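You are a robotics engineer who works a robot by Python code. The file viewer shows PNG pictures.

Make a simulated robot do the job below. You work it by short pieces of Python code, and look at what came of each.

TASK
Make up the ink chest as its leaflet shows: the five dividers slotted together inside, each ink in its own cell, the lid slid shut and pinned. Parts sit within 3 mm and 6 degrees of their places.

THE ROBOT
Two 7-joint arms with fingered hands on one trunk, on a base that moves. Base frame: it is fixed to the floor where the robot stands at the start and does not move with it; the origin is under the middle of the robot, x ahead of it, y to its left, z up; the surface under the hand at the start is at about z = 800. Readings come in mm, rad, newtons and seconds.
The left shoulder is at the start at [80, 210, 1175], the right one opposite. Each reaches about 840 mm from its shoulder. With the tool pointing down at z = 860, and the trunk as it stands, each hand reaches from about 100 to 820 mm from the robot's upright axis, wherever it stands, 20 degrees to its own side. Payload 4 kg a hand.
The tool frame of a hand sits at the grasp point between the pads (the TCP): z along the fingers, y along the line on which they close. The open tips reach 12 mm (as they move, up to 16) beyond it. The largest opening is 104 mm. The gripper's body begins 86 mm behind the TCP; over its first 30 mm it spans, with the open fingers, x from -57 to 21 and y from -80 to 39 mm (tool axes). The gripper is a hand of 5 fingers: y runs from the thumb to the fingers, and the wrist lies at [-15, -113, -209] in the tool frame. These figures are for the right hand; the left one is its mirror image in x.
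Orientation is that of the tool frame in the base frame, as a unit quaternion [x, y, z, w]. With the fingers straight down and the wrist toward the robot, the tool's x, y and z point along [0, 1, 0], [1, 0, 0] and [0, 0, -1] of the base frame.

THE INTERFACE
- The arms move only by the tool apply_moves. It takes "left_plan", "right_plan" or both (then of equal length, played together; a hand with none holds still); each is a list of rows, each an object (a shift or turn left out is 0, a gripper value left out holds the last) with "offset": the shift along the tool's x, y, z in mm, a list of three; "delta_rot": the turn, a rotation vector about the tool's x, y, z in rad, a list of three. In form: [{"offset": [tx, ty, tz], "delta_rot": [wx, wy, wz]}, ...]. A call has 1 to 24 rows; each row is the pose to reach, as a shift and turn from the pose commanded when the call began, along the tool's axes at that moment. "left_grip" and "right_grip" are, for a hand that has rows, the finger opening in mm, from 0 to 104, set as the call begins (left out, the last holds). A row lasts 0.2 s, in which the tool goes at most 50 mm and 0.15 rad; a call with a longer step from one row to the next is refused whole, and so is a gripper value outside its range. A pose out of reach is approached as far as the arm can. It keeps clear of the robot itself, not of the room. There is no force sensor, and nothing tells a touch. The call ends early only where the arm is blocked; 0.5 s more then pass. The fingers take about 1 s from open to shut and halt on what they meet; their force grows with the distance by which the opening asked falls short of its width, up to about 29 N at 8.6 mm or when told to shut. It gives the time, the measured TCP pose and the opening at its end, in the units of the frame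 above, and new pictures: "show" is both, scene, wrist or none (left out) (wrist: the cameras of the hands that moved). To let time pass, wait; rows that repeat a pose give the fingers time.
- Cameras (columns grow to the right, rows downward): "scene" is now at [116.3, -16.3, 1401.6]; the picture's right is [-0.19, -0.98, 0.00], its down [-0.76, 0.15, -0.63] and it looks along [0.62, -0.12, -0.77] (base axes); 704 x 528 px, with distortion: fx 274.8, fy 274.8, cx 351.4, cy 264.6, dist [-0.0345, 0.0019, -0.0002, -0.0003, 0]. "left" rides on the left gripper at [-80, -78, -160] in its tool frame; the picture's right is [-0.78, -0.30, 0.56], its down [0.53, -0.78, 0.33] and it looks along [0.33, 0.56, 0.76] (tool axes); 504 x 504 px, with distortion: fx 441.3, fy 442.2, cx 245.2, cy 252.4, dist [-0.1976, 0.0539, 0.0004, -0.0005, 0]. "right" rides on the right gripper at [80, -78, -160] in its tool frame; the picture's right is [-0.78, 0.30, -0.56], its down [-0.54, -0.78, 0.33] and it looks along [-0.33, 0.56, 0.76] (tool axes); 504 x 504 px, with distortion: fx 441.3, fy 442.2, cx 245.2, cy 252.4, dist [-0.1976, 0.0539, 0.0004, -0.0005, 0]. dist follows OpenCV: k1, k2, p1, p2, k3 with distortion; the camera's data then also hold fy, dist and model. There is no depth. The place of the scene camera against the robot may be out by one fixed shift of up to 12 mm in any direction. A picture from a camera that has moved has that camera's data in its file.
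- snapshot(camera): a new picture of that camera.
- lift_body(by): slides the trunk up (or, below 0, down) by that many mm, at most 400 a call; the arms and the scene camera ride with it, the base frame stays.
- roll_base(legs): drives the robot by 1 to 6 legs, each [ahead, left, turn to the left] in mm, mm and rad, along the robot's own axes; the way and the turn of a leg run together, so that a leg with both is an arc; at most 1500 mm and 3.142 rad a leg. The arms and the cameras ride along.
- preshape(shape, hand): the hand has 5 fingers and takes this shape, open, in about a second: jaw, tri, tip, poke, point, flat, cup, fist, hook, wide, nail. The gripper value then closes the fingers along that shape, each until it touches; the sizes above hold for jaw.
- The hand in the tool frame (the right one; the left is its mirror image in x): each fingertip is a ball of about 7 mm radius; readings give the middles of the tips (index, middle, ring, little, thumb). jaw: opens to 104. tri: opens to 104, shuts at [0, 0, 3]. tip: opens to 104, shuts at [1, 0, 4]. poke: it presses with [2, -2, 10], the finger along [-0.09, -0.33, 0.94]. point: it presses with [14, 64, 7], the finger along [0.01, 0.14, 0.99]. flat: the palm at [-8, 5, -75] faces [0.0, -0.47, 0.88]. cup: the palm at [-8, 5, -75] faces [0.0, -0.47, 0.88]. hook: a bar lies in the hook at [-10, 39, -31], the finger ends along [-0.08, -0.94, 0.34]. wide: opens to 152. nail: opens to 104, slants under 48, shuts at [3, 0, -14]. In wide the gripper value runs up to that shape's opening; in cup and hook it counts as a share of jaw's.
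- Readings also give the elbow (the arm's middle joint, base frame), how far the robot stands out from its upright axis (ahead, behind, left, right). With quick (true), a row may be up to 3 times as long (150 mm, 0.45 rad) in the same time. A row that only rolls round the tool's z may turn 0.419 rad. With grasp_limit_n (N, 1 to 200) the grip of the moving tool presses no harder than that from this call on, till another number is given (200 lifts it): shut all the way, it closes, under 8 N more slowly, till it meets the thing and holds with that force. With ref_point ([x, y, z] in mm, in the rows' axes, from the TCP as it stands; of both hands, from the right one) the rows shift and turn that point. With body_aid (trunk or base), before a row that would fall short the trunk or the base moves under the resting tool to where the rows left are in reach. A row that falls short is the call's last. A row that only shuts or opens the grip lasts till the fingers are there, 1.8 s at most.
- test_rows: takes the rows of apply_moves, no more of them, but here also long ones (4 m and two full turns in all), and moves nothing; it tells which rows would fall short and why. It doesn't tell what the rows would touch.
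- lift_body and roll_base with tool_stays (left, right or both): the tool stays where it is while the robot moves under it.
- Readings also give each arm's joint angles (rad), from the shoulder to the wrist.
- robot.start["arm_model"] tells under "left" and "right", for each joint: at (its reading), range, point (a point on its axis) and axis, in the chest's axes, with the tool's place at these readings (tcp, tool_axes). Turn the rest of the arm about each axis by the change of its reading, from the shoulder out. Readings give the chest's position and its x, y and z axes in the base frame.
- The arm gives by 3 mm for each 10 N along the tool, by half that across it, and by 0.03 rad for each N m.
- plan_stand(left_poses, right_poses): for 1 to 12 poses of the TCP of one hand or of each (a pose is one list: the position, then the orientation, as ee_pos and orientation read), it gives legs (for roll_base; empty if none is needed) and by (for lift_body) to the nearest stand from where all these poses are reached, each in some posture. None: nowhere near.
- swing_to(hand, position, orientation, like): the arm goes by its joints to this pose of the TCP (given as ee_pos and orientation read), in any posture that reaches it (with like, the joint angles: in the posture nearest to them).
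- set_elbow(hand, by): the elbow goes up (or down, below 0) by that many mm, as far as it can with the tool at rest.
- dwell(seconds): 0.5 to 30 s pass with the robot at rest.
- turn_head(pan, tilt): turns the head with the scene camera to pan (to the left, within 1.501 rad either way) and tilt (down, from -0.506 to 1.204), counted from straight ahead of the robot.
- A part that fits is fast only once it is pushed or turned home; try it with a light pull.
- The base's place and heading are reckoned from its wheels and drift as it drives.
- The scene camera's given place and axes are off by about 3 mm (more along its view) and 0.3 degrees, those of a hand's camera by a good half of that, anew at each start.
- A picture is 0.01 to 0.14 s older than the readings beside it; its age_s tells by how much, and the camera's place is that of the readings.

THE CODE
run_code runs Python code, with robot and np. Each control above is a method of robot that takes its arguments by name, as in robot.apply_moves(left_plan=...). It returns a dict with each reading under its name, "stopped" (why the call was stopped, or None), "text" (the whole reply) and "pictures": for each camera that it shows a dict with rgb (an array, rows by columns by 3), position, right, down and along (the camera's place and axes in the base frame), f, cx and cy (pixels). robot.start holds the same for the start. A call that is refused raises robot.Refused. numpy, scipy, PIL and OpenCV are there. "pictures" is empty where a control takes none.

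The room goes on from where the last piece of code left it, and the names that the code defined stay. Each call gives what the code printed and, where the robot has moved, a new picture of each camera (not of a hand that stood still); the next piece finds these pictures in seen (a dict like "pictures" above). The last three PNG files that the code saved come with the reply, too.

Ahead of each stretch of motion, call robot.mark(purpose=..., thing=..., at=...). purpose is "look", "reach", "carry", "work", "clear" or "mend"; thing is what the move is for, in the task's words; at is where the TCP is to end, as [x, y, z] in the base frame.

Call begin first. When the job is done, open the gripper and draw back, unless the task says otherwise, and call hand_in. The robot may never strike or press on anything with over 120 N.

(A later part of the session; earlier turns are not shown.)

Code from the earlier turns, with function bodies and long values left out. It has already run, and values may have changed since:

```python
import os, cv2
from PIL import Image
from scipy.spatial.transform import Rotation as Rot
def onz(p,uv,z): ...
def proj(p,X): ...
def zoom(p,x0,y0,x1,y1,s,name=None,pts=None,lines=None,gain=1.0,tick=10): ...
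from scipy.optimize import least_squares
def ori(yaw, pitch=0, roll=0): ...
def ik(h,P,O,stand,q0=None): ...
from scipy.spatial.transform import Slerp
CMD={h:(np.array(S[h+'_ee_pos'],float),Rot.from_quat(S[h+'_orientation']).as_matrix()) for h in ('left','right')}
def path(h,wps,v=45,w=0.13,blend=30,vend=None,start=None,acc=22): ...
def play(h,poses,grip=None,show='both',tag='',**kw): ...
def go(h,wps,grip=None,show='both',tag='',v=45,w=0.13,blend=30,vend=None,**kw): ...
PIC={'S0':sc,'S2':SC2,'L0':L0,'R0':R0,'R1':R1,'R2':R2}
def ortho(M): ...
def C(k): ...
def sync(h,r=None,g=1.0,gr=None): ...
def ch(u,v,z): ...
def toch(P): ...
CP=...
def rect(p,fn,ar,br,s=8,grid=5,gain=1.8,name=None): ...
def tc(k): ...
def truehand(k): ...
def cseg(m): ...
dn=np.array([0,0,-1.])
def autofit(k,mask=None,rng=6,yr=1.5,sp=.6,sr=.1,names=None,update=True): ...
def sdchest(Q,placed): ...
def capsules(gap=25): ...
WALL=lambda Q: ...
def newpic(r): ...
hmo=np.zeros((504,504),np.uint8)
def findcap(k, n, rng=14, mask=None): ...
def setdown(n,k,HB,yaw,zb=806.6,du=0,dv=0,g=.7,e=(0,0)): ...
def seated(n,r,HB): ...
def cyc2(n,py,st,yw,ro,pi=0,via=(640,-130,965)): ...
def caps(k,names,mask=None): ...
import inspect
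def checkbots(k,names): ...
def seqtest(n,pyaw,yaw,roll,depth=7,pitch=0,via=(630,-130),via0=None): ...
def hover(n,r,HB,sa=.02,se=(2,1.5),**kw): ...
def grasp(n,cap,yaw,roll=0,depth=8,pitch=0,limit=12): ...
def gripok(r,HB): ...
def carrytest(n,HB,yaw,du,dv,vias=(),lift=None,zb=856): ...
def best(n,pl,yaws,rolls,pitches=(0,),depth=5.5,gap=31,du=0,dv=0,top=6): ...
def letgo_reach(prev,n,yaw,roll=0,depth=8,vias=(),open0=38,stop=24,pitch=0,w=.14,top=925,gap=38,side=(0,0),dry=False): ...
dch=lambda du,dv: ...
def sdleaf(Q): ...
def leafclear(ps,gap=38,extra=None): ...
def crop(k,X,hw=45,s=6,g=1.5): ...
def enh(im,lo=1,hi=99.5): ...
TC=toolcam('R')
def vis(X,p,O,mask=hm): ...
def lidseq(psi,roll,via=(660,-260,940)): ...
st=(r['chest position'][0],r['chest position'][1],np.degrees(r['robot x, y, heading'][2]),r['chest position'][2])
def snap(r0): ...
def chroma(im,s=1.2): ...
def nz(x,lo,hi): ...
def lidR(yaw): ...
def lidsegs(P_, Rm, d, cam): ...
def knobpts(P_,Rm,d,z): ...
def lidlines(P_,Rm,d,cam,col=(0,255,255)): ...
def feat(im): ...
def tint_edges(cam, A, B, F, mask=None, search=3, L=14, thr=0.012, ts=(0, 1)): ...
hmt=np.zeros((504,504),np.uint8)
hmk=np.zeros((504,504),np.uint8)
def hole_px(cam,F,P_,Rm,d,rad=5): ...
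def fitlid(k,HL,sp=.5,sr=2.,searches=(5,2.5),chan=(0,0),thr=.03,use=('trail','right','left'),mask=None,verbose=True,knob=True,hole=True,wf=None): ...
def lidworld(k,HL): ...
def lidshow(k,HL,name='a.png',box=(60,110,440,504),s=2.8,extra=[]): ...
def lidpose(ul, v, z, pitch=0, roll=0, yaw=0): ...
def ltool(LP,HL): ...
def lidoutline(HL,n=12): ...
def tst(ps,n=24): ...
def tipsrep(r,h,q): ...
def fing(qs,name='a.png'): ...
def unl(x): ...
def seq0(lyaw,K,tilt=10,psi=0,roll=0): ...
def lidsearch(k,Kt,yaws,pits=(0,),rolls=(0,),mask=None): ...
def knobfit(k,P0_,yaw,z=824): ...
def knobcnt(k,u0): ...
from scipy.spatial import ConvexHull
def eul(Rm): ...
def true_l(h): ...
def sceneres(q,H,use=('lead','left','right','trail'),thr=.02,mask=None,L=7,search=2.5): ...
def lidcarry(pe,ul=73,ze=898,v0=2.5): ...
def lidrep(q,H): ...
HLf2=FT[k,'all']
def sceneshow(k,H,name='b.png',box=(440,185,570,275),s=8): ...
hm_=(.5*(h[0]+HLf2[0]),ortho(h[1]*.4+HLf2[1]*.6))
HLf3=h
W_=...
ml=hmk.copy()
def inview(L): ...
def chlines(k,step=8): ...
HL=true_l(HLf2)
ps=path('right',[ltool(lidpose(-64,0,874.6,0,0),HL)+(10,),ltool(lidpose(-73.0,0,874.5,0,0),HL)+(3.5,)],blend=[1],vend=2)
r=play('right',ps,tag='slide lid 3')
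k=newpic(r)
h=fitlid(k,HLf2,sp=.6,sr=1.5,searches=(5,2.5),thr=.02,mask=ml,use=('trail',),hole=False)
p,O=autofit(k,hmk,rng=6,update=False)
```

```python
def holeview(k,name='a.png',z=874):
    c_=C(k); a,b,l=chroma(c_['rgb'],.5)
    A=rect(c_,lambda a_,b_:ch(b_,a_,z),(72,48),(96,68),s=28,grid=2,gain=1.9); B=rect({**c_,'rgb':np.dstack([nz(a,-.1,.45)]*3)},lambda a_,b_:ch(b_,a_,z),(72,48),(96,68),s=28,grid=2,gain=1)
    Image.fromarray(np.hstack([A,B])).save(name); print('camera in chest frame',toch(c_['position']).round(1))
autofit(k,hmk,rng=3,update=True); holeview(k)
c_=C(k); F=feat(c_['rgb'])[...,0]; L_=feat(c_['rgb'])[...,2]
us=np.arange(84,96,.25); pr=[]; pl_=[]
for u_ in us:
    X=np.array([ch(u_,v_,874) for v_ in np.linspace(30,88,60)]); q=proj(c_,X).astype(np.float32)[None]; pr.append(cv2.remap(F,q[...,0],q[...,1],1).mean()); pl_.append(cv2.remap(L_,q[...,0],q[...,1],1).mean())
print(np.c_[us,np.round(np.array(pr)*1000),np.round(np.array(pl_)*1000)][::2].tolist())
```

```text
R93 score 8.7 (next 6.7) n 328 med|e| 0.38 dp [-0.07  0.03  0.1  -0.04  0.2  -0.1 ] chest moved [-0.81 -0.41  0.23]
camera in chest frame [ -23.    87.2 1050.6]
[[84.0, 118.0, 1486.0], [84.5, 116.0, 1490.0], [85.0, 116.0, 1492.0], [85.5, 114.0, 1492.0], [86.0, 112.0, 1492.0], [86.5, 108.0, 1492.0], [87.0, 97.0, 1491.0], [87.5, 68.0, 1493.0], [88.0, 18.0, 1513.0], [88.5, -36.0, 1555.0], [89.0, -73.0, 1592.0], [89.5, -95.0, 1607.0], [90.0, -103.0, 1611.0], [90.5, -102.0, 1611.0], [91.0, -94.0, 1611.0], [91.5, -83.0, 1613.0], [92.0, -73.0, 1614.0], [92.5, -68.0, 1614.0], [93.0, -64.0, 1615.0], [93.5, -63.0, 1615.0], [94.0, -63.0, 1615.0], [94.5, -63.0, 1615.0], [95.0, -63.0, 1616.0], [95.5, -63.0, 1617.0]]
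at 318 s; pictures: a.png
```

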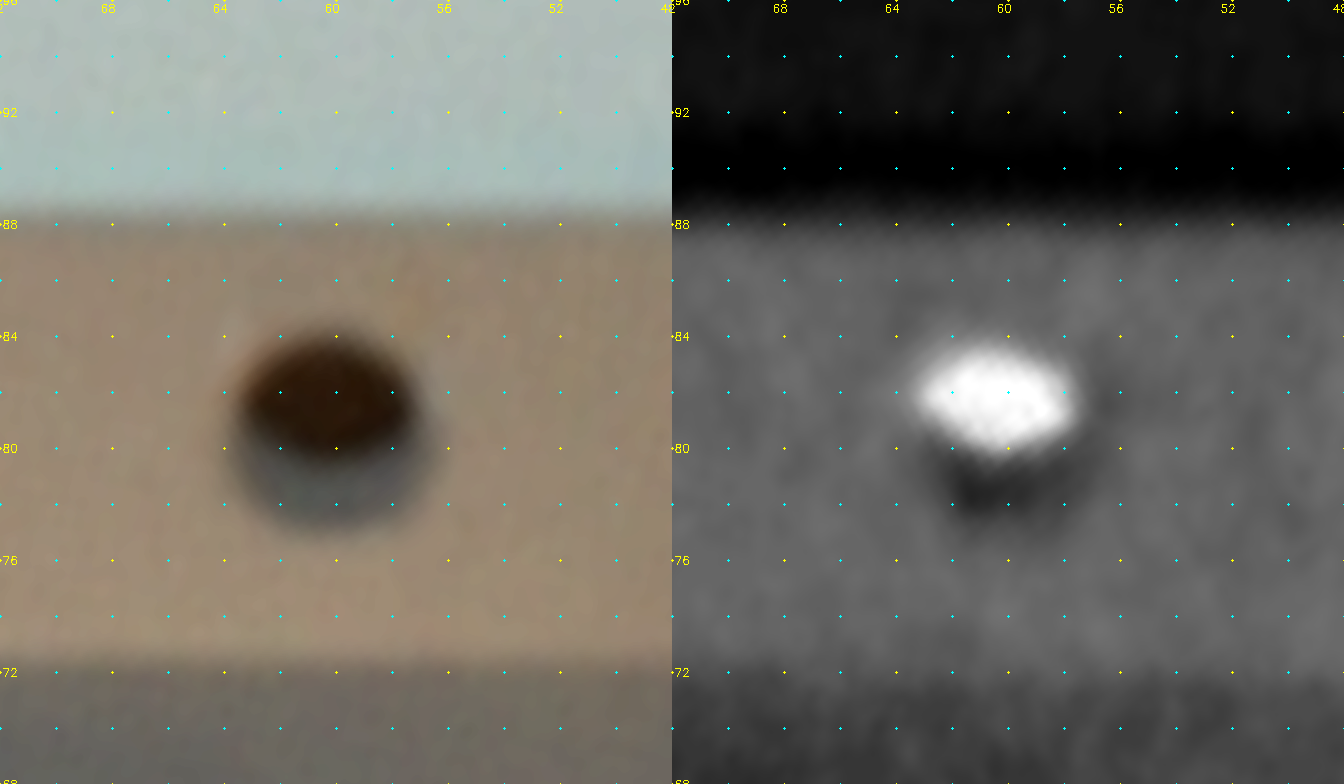

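```python
p0,O0=CMD['right']; d_=np.r_[dch(-1.5,-.6),-.5]
robot.mark(purpose='work',thing='lid',at=(p0+d_).tolist())
r=play('right',[(p0+d_*.6,O0),(p0+d_,O0)],tag='press lid'); k=newpic(r); print(r['right_fingertips']); kl17=k
autofit(k,hmk,rng=3,update=True); holeview(k)
def edgeprof(k):
    c_=C(k); F=feat(c_['rgb'])[...,0]; us=np.arange(86,96,.25); pr=[]
    for u_ in us:
        X=np.array([ch(u_,v_,874) for v_ in np.linspace(30,88,60)]); q=proj(c_,X).astype(np.float32)[None]; pr.append(cv2.remap(F,q[...,0],q[...,1],1).mean())
    print(np.c_[us,np.round(np.array(pr)*1000)][::2].tolist())
edgeprof(k)
```

```text
t=318.7 right pos [ 529.4 -449.8  893.3] ypr [-8.15 -1.7  -2.32] err [3.12 1.27 2.11] gap 6.6 stopped None
[[8.9, 12.7, 4.3], [-8.9, 11.7, 3.8], [-26.2, -5.3, -64.7], [-36.5, -6.6, -71.2], [-1.1, -11.2, 2.7]]
R94 score 8.2 (next 6.5) n 315 med|e| 0.34 dp [-0.84  0.43  1.12 -0.04  0.09 -0.07] chest moved [ 0.52  0.54 -0.08]
camera in chest frame [ -23.6   87.1 1050.9]
[[86.0, 106.0], [86.5, 102.0], [87.0, 91.0], [87.5, 62.0], [88.0, 14.0], [88.5, -37.0], [89.0, -73.0], [89.5, -94.0], [90.0, -102.0], [90.5, -102.0], [91.0, -96.0], [91.5, -86.0], [92.0, -77.0], [92.5, -70.0], [93.0, -66.0], [93.5, -65.0], [94.0, -64.0], [94.5, -64.0], [95.0, -65.0], [95.5, -64.0]]
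at 319 s; pictures: scene, a.png
```

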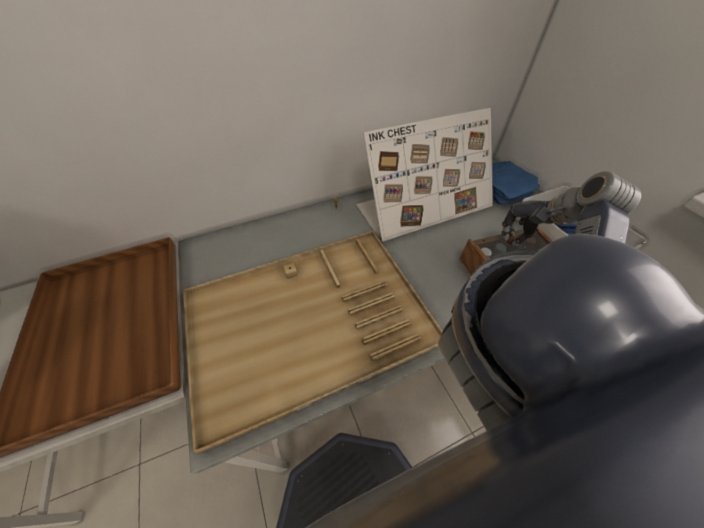

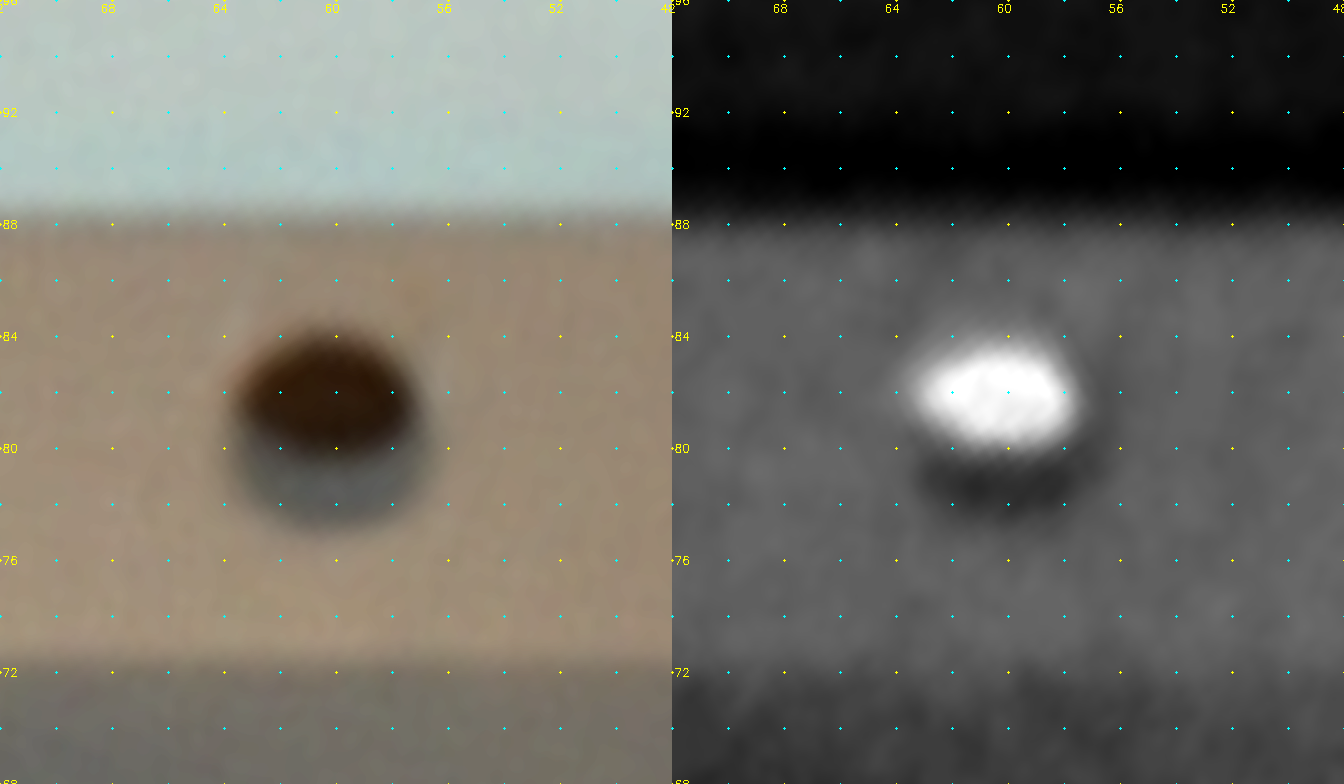

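```python
p0,O0=CMD['right']; d_=np.r_[dch(.8,0),0]
robot.mark(purpose='clear',thing='lid',at=(p0+[0,0,50]).tolist())
r=play('right',[(p0+d_*.3+[0,0,.8],O0),(p0+d_+[0,0,1.5],O0),(p0+d_+[0,0,1.5],O0),(p0+d_+[0,0,1.5],O0)],grip=22,tag='release lid'); k=newpic(r); print(r['right_fingertips']); kl18=k
autofit(k,hmt,rng=3,update=True); holeview(k); edgeprof(k); fing((kl17,k),'b.png')
```

```text
t=321.2 right pos [ 527.1 -449.7  892. ] ypr [-8.47 -1.78 -2.24] err [ 0.03  1.49 -0.69] gap 22.4 stopped None
[[8.3, 18.2, 4.1], [-8.8, 18.0, 3.7], [-25.6, -6.8, -56.7], [-35.7, -9.4, -61.5], [-0.9, -19.4, 3.1]]
R95 score 8.6 (next 6.6) n 305 med|e| 0.53 dp [-0.02  0.01  0.04 -0.02  0.15 -0.07] chest moved [-1.14  0.64  0.16]
camera in chest frame [ -23.6   86.7 1051.3]
[[86.0, -4.0], [86.5, -4.0], [87.0, -7.0], [87.5, -19.0], [88.0, -41.0], [88.5, -65.0], [89.0, -86.0], [89.5, -100.0], [90.0, -104.0], [90.5, -101.0], [91.0, -92.0], [91.5, -81.0], [92.0, -73.0], [92.5, -70.0], [93.0, -68.0], [93.5, -66.0], [94.0, -65.0], [94.5, -65.0], [95.0, -66.0], [95.5, -66.0]]
at 321 s; pictures: scene, right, a.png, b.png
```

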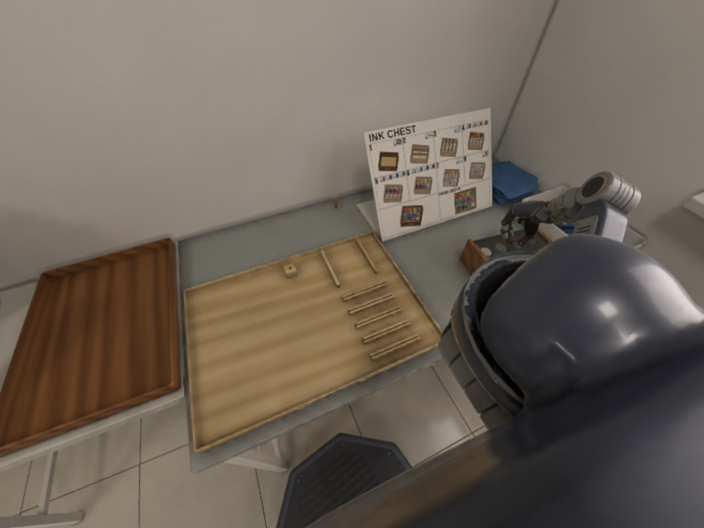

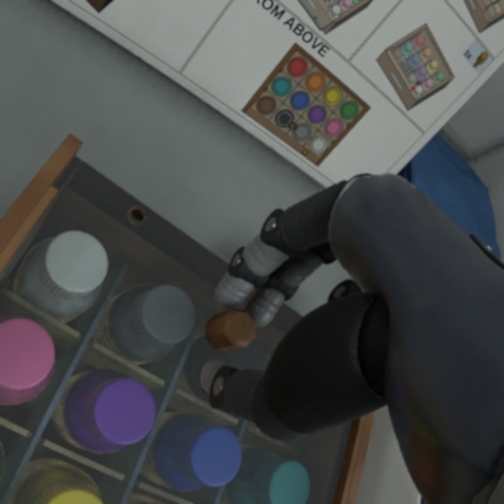

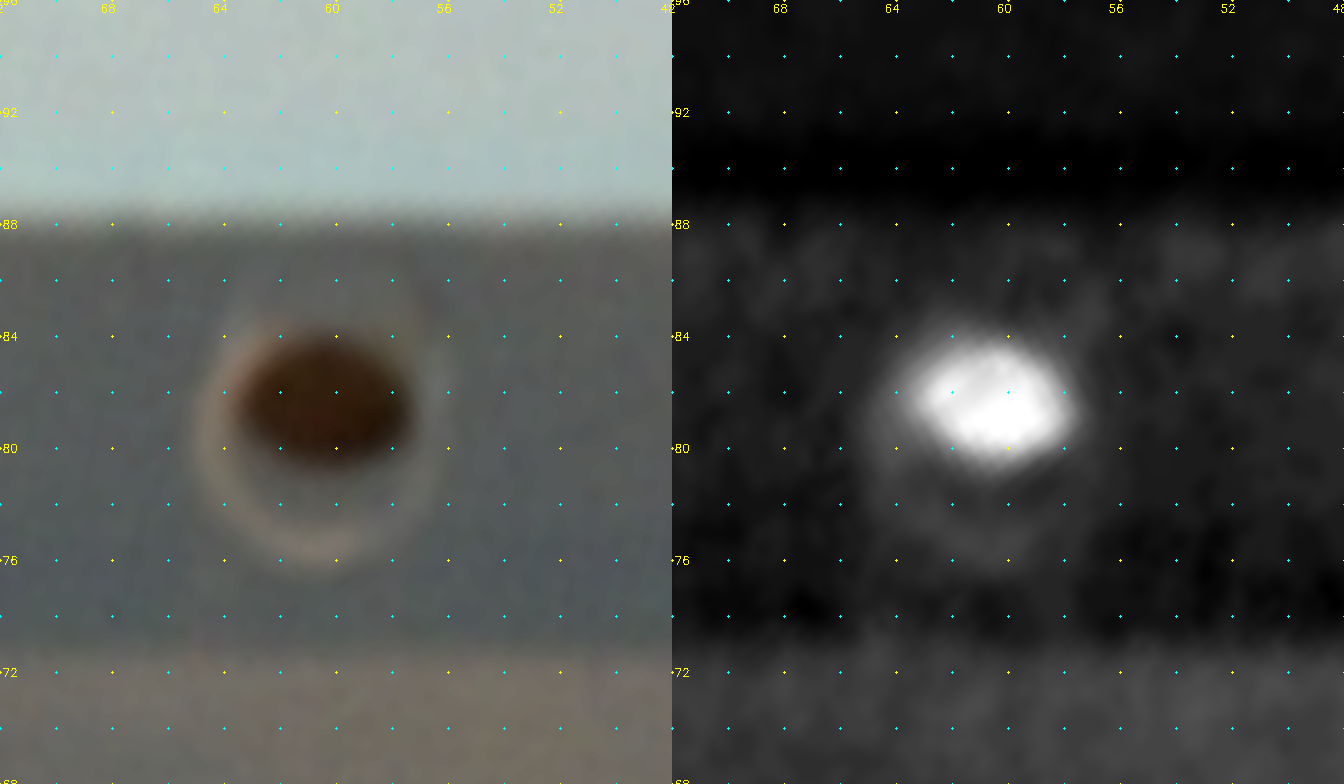

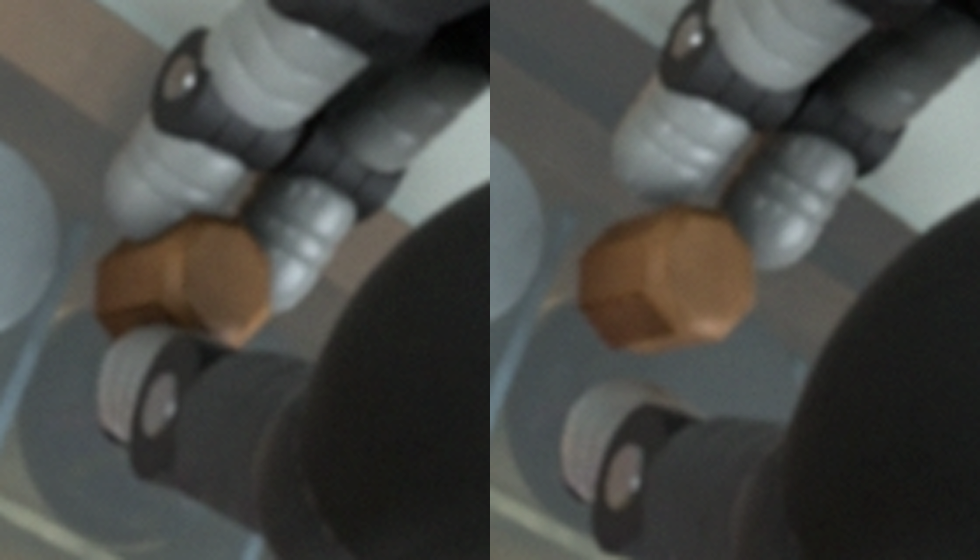

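```python
PINc=np.array([940,-130,818.]); L=[]
for q in PIC:
    if q[0]!='R' or 'hand' not in PIC[q]: continue
    c_=C(q); d=(PINc-c_['position'])@c_['along']
    if d<30: continue
    nr=np.hypot((PINc-c_['position'])@c_['right'],(PINc-c_['position'])@c_['down'])/d; u=proj(c_,PINc)
    if nr<.8 and (u>12).all() and (u<492).all() and not hmo[int(u[1]),int(u[0])] and d<520: L.append(q); print(q,u.round(),c_['position'].round(),round(d))
ims=[]
for q in L[-10:]:
    c_=C(q); u=proj(c_,PINc); im=cv2.resize(cv2.getRectSubPix(c_['rgb'],(50,50),(float(u[0]),float(u[1]))),None,fx=6,fy=6,interpolation=cv2.INTER_CUBIC); im=np.clip(im*1.5,0,255).astype(np.uint8); cv2.putText(im,q,(4,16),0,.5,(255,0,0),1); ims.append(im)
while len(ims)%5: ims.append(ims[0]*0)
Image.fromarray(np.vstack([np.hstack(ims[i:i+5]) for i in range(0,len(ims),5)])).save('a.png')
zoom(C('S'+k[1:]),310,170,410,260,10,'b.png',gain=1.4)
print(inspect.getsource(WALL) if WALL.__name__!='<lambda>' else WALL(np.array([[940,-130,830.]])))
```

```text
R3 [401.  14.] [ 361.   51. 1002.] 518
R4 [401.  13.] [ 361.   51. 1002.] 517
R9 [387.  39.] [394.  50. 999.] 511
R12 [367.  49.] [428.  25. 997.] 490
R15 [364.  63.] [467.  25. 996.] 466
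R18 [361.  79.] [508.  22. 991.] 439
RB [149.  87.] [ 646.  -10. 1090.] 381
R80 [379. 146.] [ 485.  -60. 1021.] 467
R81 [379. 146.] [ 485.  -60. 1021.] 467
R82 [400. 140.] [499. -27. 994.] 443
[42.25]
at 321 s; pictures: a.png, b.png
```

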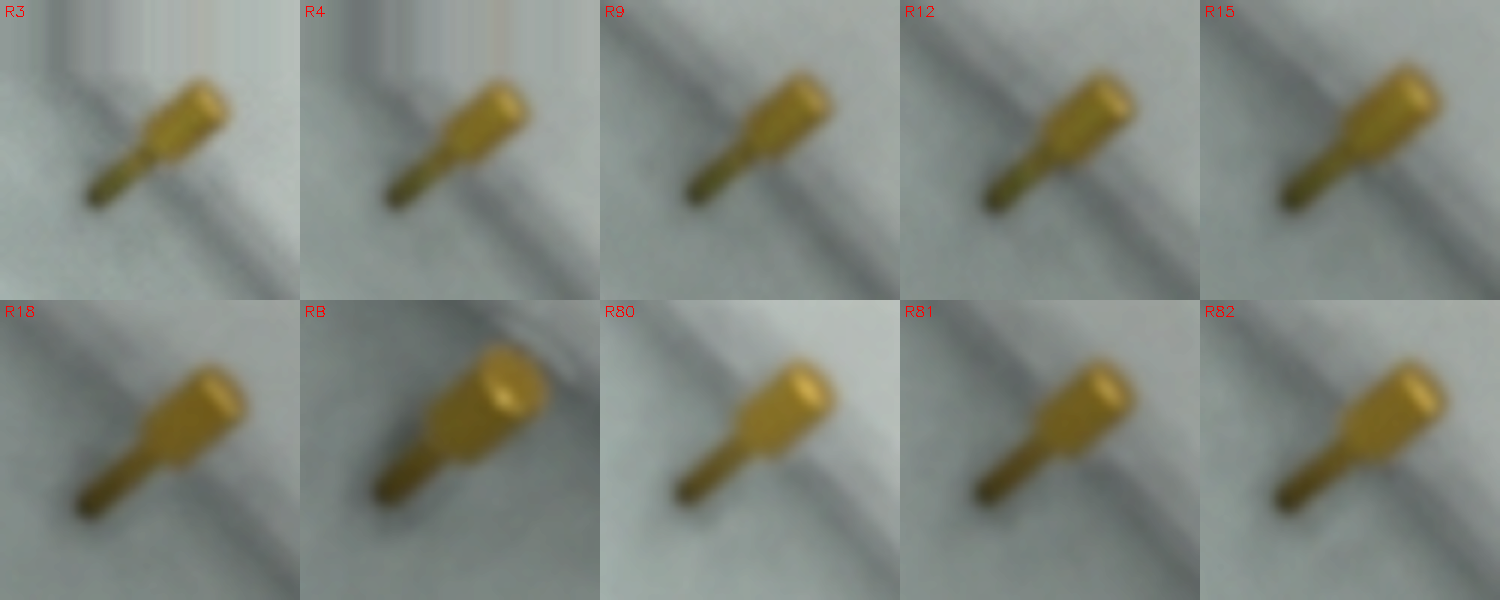

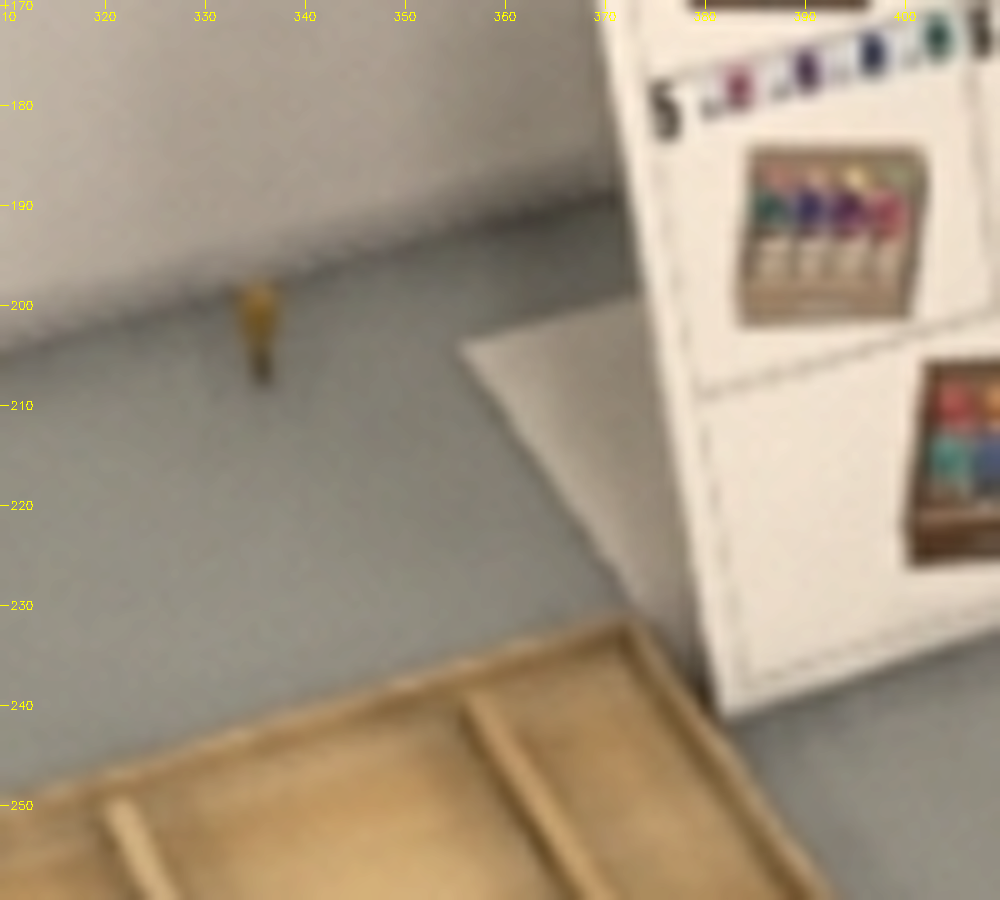

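```python
PD=dict(Rh=5.2,Lh=17.,Rs=2.5,Ls=18.)
def pinhulls(cam,T,a,d):
    # T: top centre, a: axis toward the tip
    e1=np.cross(a,[1,.3,.2]); e1/=np.linalg.norm(e1); e2=np.cross(a,e1); an=np.linspace(0,2*np.pi,25)[:-1]; c_=np.cos(an)[:,None]*e1+np.sin(an)[:,None]*e2
    H=np.vstack([T+(d['Rh']-.8)*c_,T+a*.8+d['Rh']*c_,T+a*d['Lh']+d['Rh']*c_]); S=np.vstack([T+a*d['Lh']+d['Rs']*c_,T+a*(d['Lh']+d['Ls']-.7)+d['Rs']*c_,T+a*(d['Lh']+d['Ls'])+(d['Rs']-.7)*c_])
    return [proj(cam,x) for x in (H,S)]
def pinsd(cam,T,a,d,px):
    out=[]
    for U in pinhulls(cam,T,a,d):
        eq=ConvexHull(U).equations; out.append((px@eq[:,:2].T+eq[:,2]).max(1))
    return np.minimum(*out)
def pinlines(T,a,d,cam):
    e1=np.cross(a,T-cam['position']); e1/=np.linalg.norm(e1); e2=np.cross(a,e1); an=np.linspace(0,2*np.pi,17); c_=np.cos(an)[:,None]*e1+np.sin(an)[:,None]*e2; L=d['Lh']; E=L+d['Ls']
    return [T+d['Rh']*c_,T+a*E+d['Rs']*c_]+[np.array([T+s*d['Rh']*e1,T+a*L+s*d['Rh']*e1,T+a*L+s*d['Rs']*e1,T+a*E+s*d['Rs']*e1]) for s in (1,-1)]
def pindata(cam,T,a,d,mask=None,pad=5):
    U=np.vstack(pinhulls(cam,T,a,d)); lo=np.maximum(U.min(0).astype(int)-pad-2,0); hi=np.minimum(U.max(0).astype(int)+pad+3,np.array(cam['rgb'].shape[1::-1])); xx,yy=np.meshgrid(np.arange(lo[0],hi[0]),np.arange(lo[1],hi[1])); px=np.c_[xx.ravel(),yy.ravel()].astype(float)
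    sd=pinsd(cam,T,a,d,px); B=cam['rgb'][lo[1]:hi[1],lo[0]:hi[0],2]; bg=cv2.inpaint(np.ascontiguousarray(B),(sd<pad-1).reshape(B.shape).astype(np.uint8),3,cv2.INPAINT_TELEA).ravel().astype(float)
    ok=sd<pad
    if mask is not None: ok&=mask[px[:,1].astype(int),px[:,0].astype(int)]==0
    fg=np.percentile(B.ravel()[sd<0],30); return px[ok],np.clip((bg-B.ravel())/(bg-fg),-.2,1.1)[ok]
from scipy.special import erf
def pinfit(qs,T0,dims=(),masks={},sh=.5):
    x=np.r_[T0,[PD[n] for n in dims],np.zeros(2*len(qs))]; nd=len(dims)
    for it in range(2):
        d={**PD,**dict(zip(dims,x[3:3+nd]))}; D=[pindata(C(q),x[:3],dn,d,masks.get(q)) for q in qs]
        def f(x):
            d={**PD,**dict(zip(dims,x[3:3+nd]))}; s=x[3+nd:].reshape(-1,2)
            return np.concatenate([(.5-.5*erf(pinsd(C(q),x[:3],dn,d,px-s_)/1.4)-al)/.35 for q,(px,al),s_ in zip(qs,D,s)]+[s.ravel()/sh])
        x=least_squares(f,x,diff_step=None,x_scale=1.).x
    print('top',x[:3].round(2),dict(zip(dims,x[3:3+nd].round(2))),'shifts',x[3+nd:].round(1)); return x[:3],{**PD,**dict(zip(dims,x[3:3+nd]))}
TP,d_=pinfit(['R80','R81','R82','RB','R18','R15'],np.array([940,-130,836.]),dims=('Rh','Lh','Rs','Ls'),sh=1.)
A=[]
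for q in ('R82','RB','R18'):
    u=proj(C(q),TP+dn*17).astype(int); A.append(zoom(C(q),u[0]-25,u[1]-25,u[0]+25,u[1]+25,9,None,lines=pinlines(TP,dn,d_,C(q)),gain=1.4,tick=0))
Image.fromarray(np.hstack(A)).save('a.png')
R_=[]
for yaw in range(-75,61,15):
    for roll in (-35,-25,-15,0,15,25):
        O=ori(yaw,0,roll); P_=TP-[0,0,7]-O@[0,0,3]; c_=capsules(26); Q=P_+c_[:,:3]@O.T
        R_.append((yaw,roll,int((WALL(Q)-c_[:,3]).min()),int((sdleaf(Q)-c_[:,3]).min()),int((Q[:,2]-c_[:,3]).min()-801)))
print([x for x in R_ if x[2]>3 and x[3]>20])
```

```text
top [ 941.05 -129.6   835.74] {'Rh': np.float64(5.6), 'Lh': np.float64(15.54), 'Rs': np.float64(3.15), 'Ls': np.float64(19.4)} shifts [-0.6 -0.5 -0.6 -0.5  0.3  0.3 -0.2 -0.8  0.5  1.1  0.4  0.4]
[(-75, 25, 28, 58, 20), (-60, 15, 18, 52, 20), (-60, 25, 22, 37, 20), (-45, 0, 4, 62, 20), (-45, 15, 10, 29, 20), (15, -35, 4, 74, 20), (30, -35, 12, 46, 20), (30, -25, 10, 22, 20)]
at 321 s; pictures: a.png
```

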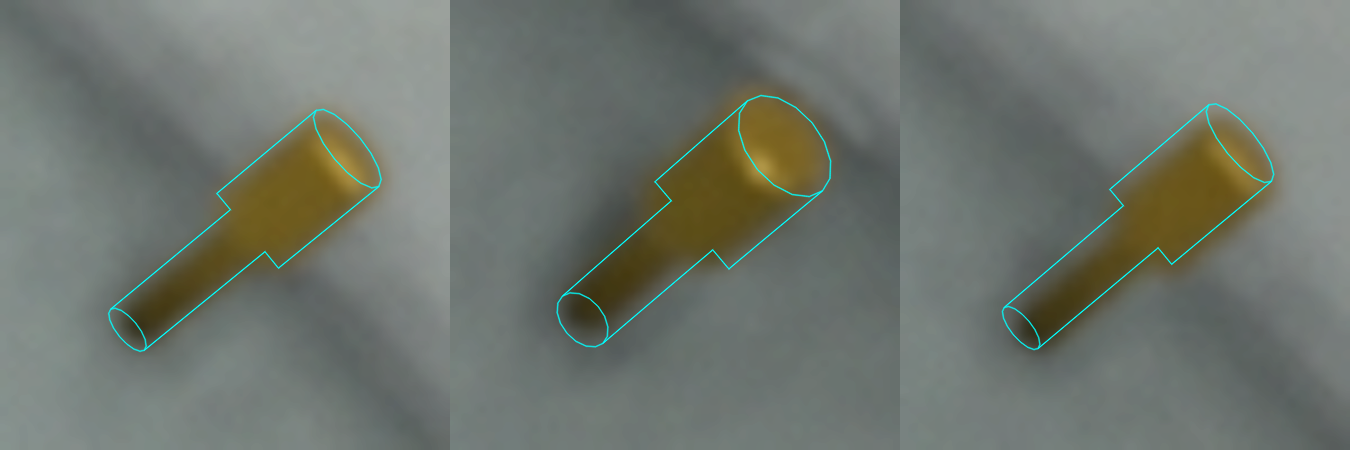

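```python
PD.update(Rh=5.5,Lh=16.,Rs=3.,Ls=19.)
def pinpose(T,yaw,pitch,roll,depth=6.8):
    O=ori(yaw,pitch,roll); return T-[0,0,depth]-O@[0.3,0,3.2],O
p0,O0=CMD['right']; Pup=p0+[6,6,42]
for yaw,pi,ro in ((-42,10,0),(-48,8,0),(-45,10,-4),(-50,6,2)):
    G,O=pinpose(TP,yaw,pi,ro); c_=capsules(24); Q=G+c_[:,:3]@O.T; dW=WALL(Q)-c_[:,3]; s_=Slerp([0,1],Rot.from_matrix([O0,O]))
    W_=[(p0+[0,0,20],O0),(Pup,O0),(np.array([700,-110,935.]),s_(.75).as_matrix()),(G+[-45,22,65],O),(G+[-3,0,26],O,22)]
    ps=path('right',W_,blend=[5,10,80,30])
    print(yaw,pi,ro,'wall',[int(dW[i:i+24].min()) for i in (0,24,48)],int(dW[144:152].min()),'leaflet',int(leafclear(ps[3:]+[(G,O)],30)),len(ps),tst(ps+[(G,O)]),ik('right',G,O,st,np.array([1.2,1,-1,.8,1,-1.3,0]))[0].round(2))
```

```text
-42 10 0 wall [46, 9, 24] 49 leaflet 31 18 every row is in reach [ 0.42  1.15 -0.96  0.5   0.11 -1.02  1.15]
-48 8 0 wall [45, 10, 25] 29 leaflet 31 18 every row is in reach [ 0.34  1.2  -0.9   0.35  0.1  -1.04  1.21]
-45 10 -4 wall [46, 8, 23] 32 leaflet 37 18 every row is in reach [ 0.3   1.19 -0.83  0.33 -0.01 -1.04  1.16]
-50 6 2 wall [45, 10, 26] 25 leaflet 28 18 every row is in reach [ 0.34  1.22 -0.92  0.34  0.17 -1.04  1.22]
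at 321 s; pictures: scene
```

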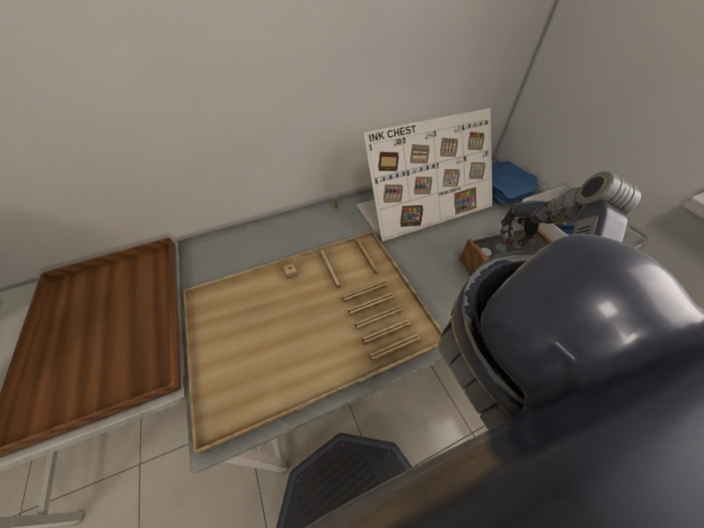

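```python
G,O=pinpose(TP,-42,10,0)
robot.mark(purpose='clear',thing='lid',at=Pup.tolist())
r=go('right',[(p0+[0,0,20],O0,12),(Pup,O0,22)],blend=[5],show=None)
robot.mark(purpose='reach',thing='pin',at=G.tolist())
r=robot.preshape(shape='tip',hand='right')
s_=Slerp([0,1],Rot.from_matrix([O0,O]))
W_=[(np.array([690,-75,940.]),s_(.75).as_matrix()),(G+[-55,40,62],O),(G+[-7,4,25],O,22)]
ps=path('right',W_,blend=[80,30],vend=8); t=tst(ps+[(G,O)]); print(len(ps),t,leafclear(ps[:4],104),leafclear(ps[4:],30))
if 'every' in t:
    r=play('right',ps,grip=25,tag='reach pin'); k=newpic(r); print(r['right_fingertips'],r['right_joint angles']); kp0=k
    zoom(C(k),130,240,300,420,6,'a.png',lines=pinlines(TP,dn,PD,C(k)),gain=1.5,tick=20)
    zoom(C(k),0,0,504,504,2,'b.png',lines=[np.array([[984+.035*(y_+80),y_,801] for y_ in np.linspace(-260,-40,12)])],gain=1.5,tick=40)
```

```text
t=322.3 right pos [ 533.4 -445.   935.2] ypr [-8.47 -1.7  -2.32] err [0.33 0.19 0.51] gap 22.4 stopped None
18 every row is in reach 127.40865424214536 50.63792642892038
t=328.2 right pos [ 932.5 -125.5  856.3] ypr [-42.15   9.71  -0.17] err [-0.94 -0.04 -0.79] gap 24.6 stopped None
[[0.1, 19.1, 3.7], [-9.2, -2.8, -46.7], [-25.6, -6.9, -54.7], [-35.6, -8.4, -62.1], [-0.3, -20.6, 3.3]] [0.431, 1.086, -0.737, 0.661, -0.054, -1.134, 1.058]
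at 328 s; pictures: scene, right, a.png, b.png
```

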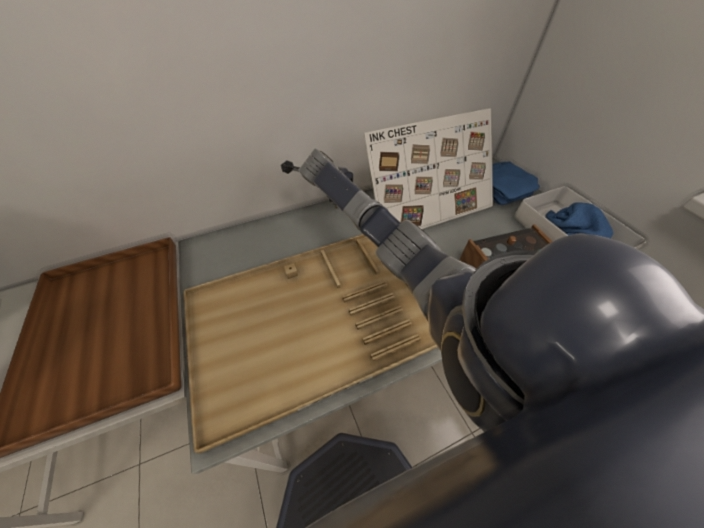

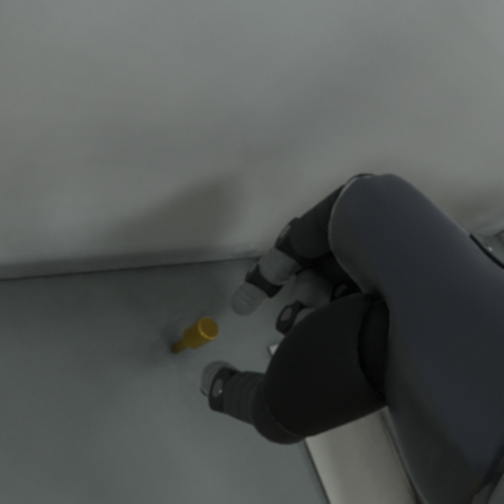

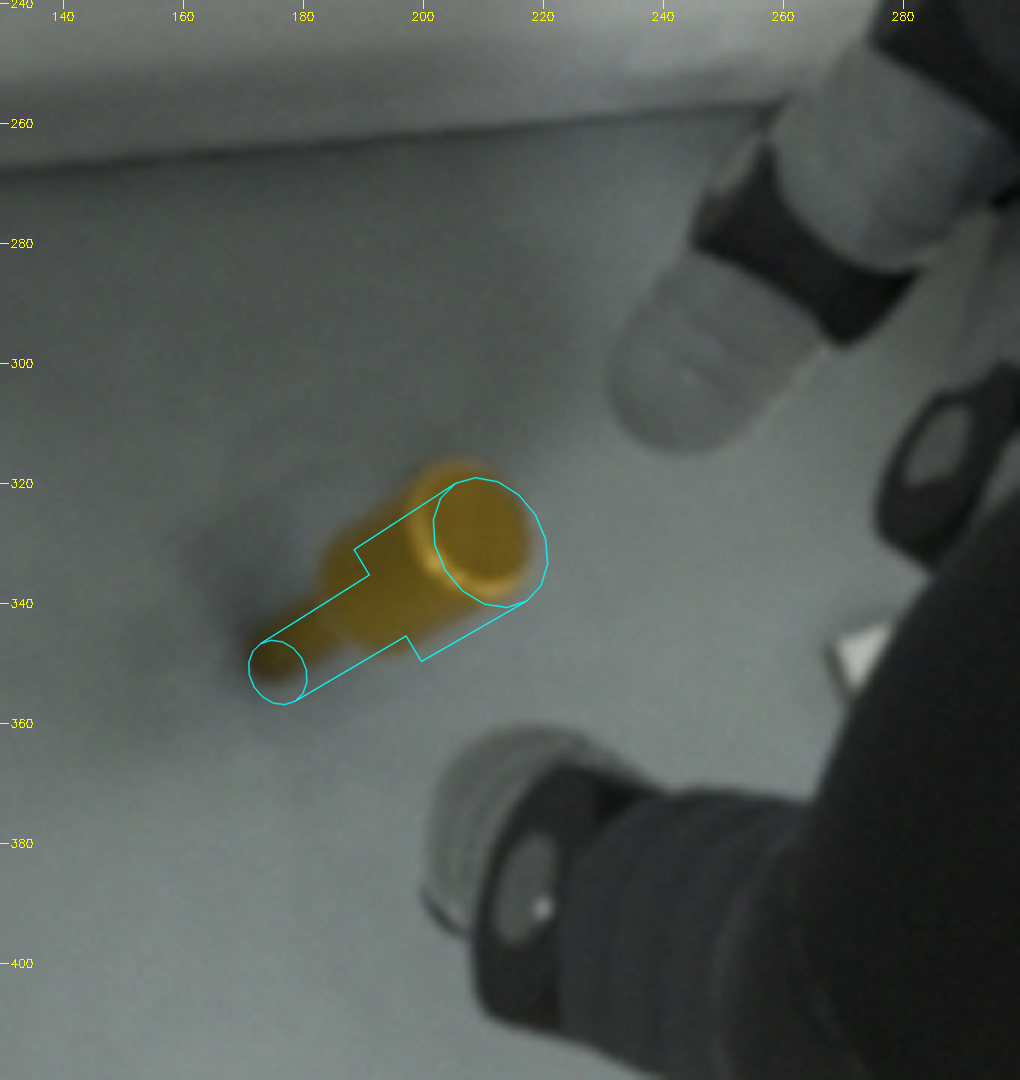

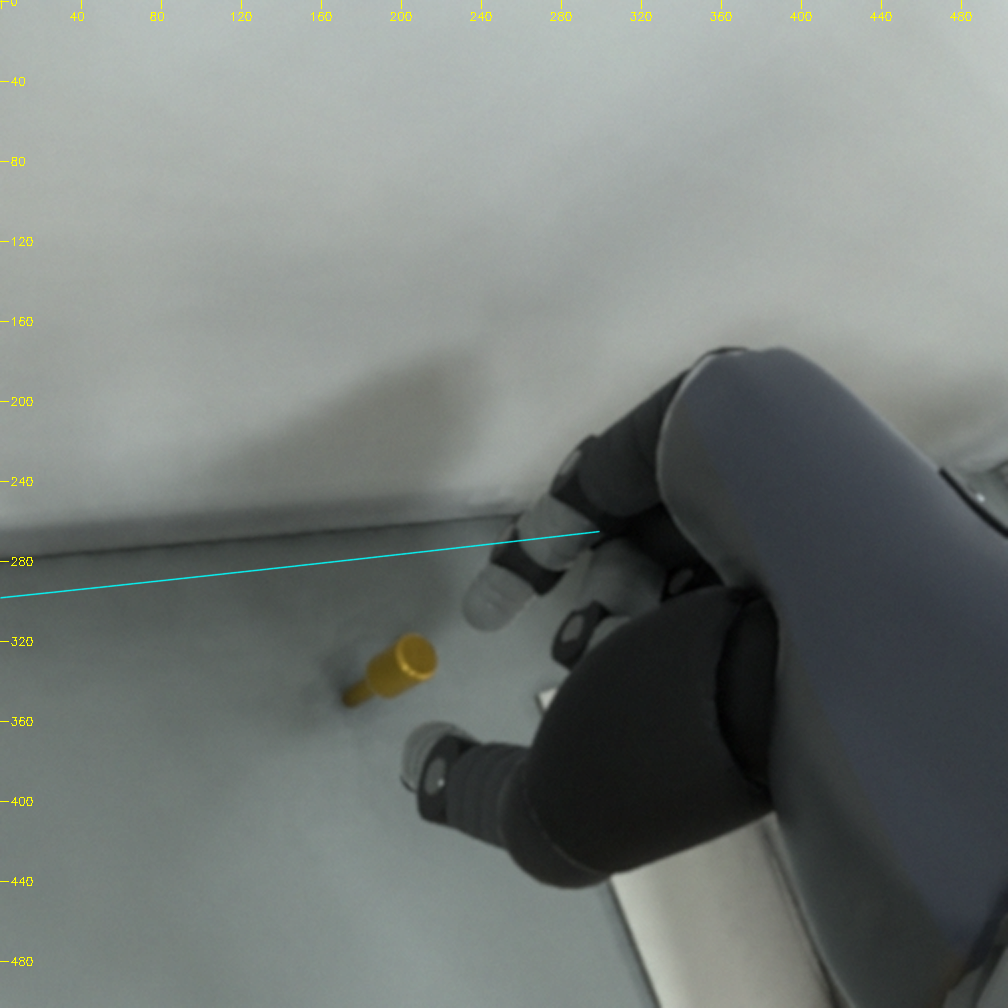

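```python
def pinfit(qs,T0,dims=(),masks={},sh=None,zp=None):
    x=np.r_[T0,[PD[n] for n in dims],np.zeros(2*len(qs))]; nd=len(dims); sh=np.repeat(sh,2)
    for it in range(3):
        d={**PD,**dict(zip(dims,x[3:3+nd]))}; s=x[3+nd:].reshape(-1,2); D=[pindata(C(q),x[:3],dn,d,masks.get(q),pad=6) for q in qs]
        def f(x):
            d={**PD,**dict(zip(dims,x[3:3+nd]))}; s=x[3+nd:].reshape(-1,2)
            return np.concatenate([(.5-.5*erf(pinsd(C(q),x[:3],dn,d,px-s_)/1.4)-al)/.35 for q,(px,al),s_ in zip(qs,D,s)]+[s.ravel()/sh]+([[(x[2]-zp[0])/zp[1]]] if zp else []))
        x=least_squares(f,x).x
    print('top',x[:3].round(2),dict(zip(dims,x[3:3+nd].round(2))),'shifts',x[3+nd:].round(1)); return x[:3],{**PD,**dict(zip(dims,x[3:3+nd]))}
T1,d1=pinfit([k,'R80','R82','RB','R18'],TP+[1.5,.5,0],dims=('Rh','Lh','Rs','Ls'),sh=[.05,1.2,1.2,1.2,1.5])
T2,d2=pinfit([k],T1,dims=('Rh','Lh','Rs','Ls'),sh=[.01],zp=(835.7,.05))
p,O=truehand(k); print('in tool',O.T@(T1-p),O.T@(T2-p))
zoom(C(k),160,300,230,370,14,'a.png',lines=pinlines(T1,dn,d1,C(k)),gain=1.7,tick=10)
print('wall',onz(C(k),np.array([[2,278.],[120,269],[250,257]]),801))
```

```text
top [ 942.78 -129.95  834.46] {'Rh': np.float64(5.61), 'Lh': np.float64(15.85), 'Rs': np.float64(3.02), 'Ls': np.float64(19.51)} shifts [-0.   0.  -0.2 -0.9  0.8 -0.  -0.1 -0.5  1.1  0.8]
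top [ 942.54 -128.97  835.7 ] {'Rh': np.float64(5.54), 'Lh': np.float64(15.91), 'Rs': np.float64(2.73), 'Ls': np.float64(19.65)} shifts [-0. -0.]
in tool [ 3.69  6.75 23.3 ] [ 4.25  6.14 21.94]
wall [[ 995.02  -50.6   801.  ]
 [ 992.39 -113.16  801.  ]
 [ 989.6  -212.81  801.  ]]
at 328 s; pictures: a.png
```

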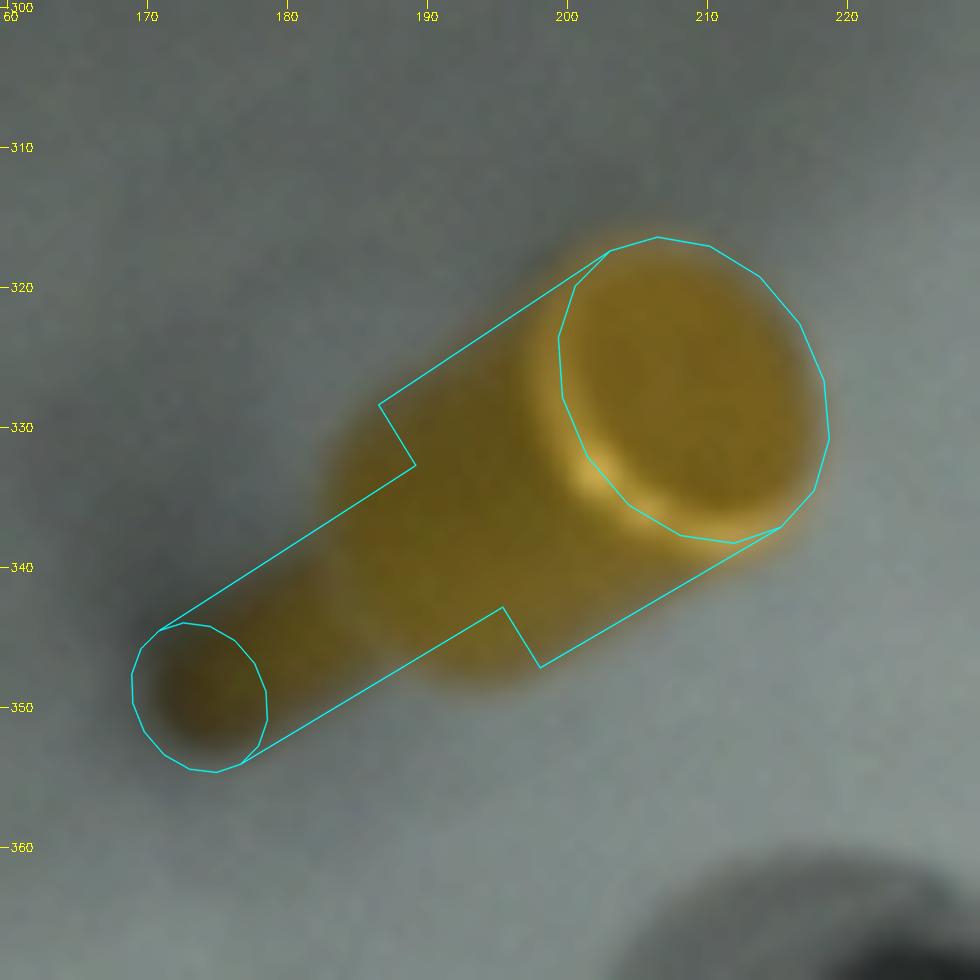

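```python
Image.fromarray(PIC[k]['rgb']).resize((1008,1008),Image.BICUBIC).save('a.png')
Image.fromarray(PIC['S96']['rgb']).resize((1408,1056),Image.BICUBIC).save('b.png')
```

```text
at 328 s; pictures: a.png, b.png
```

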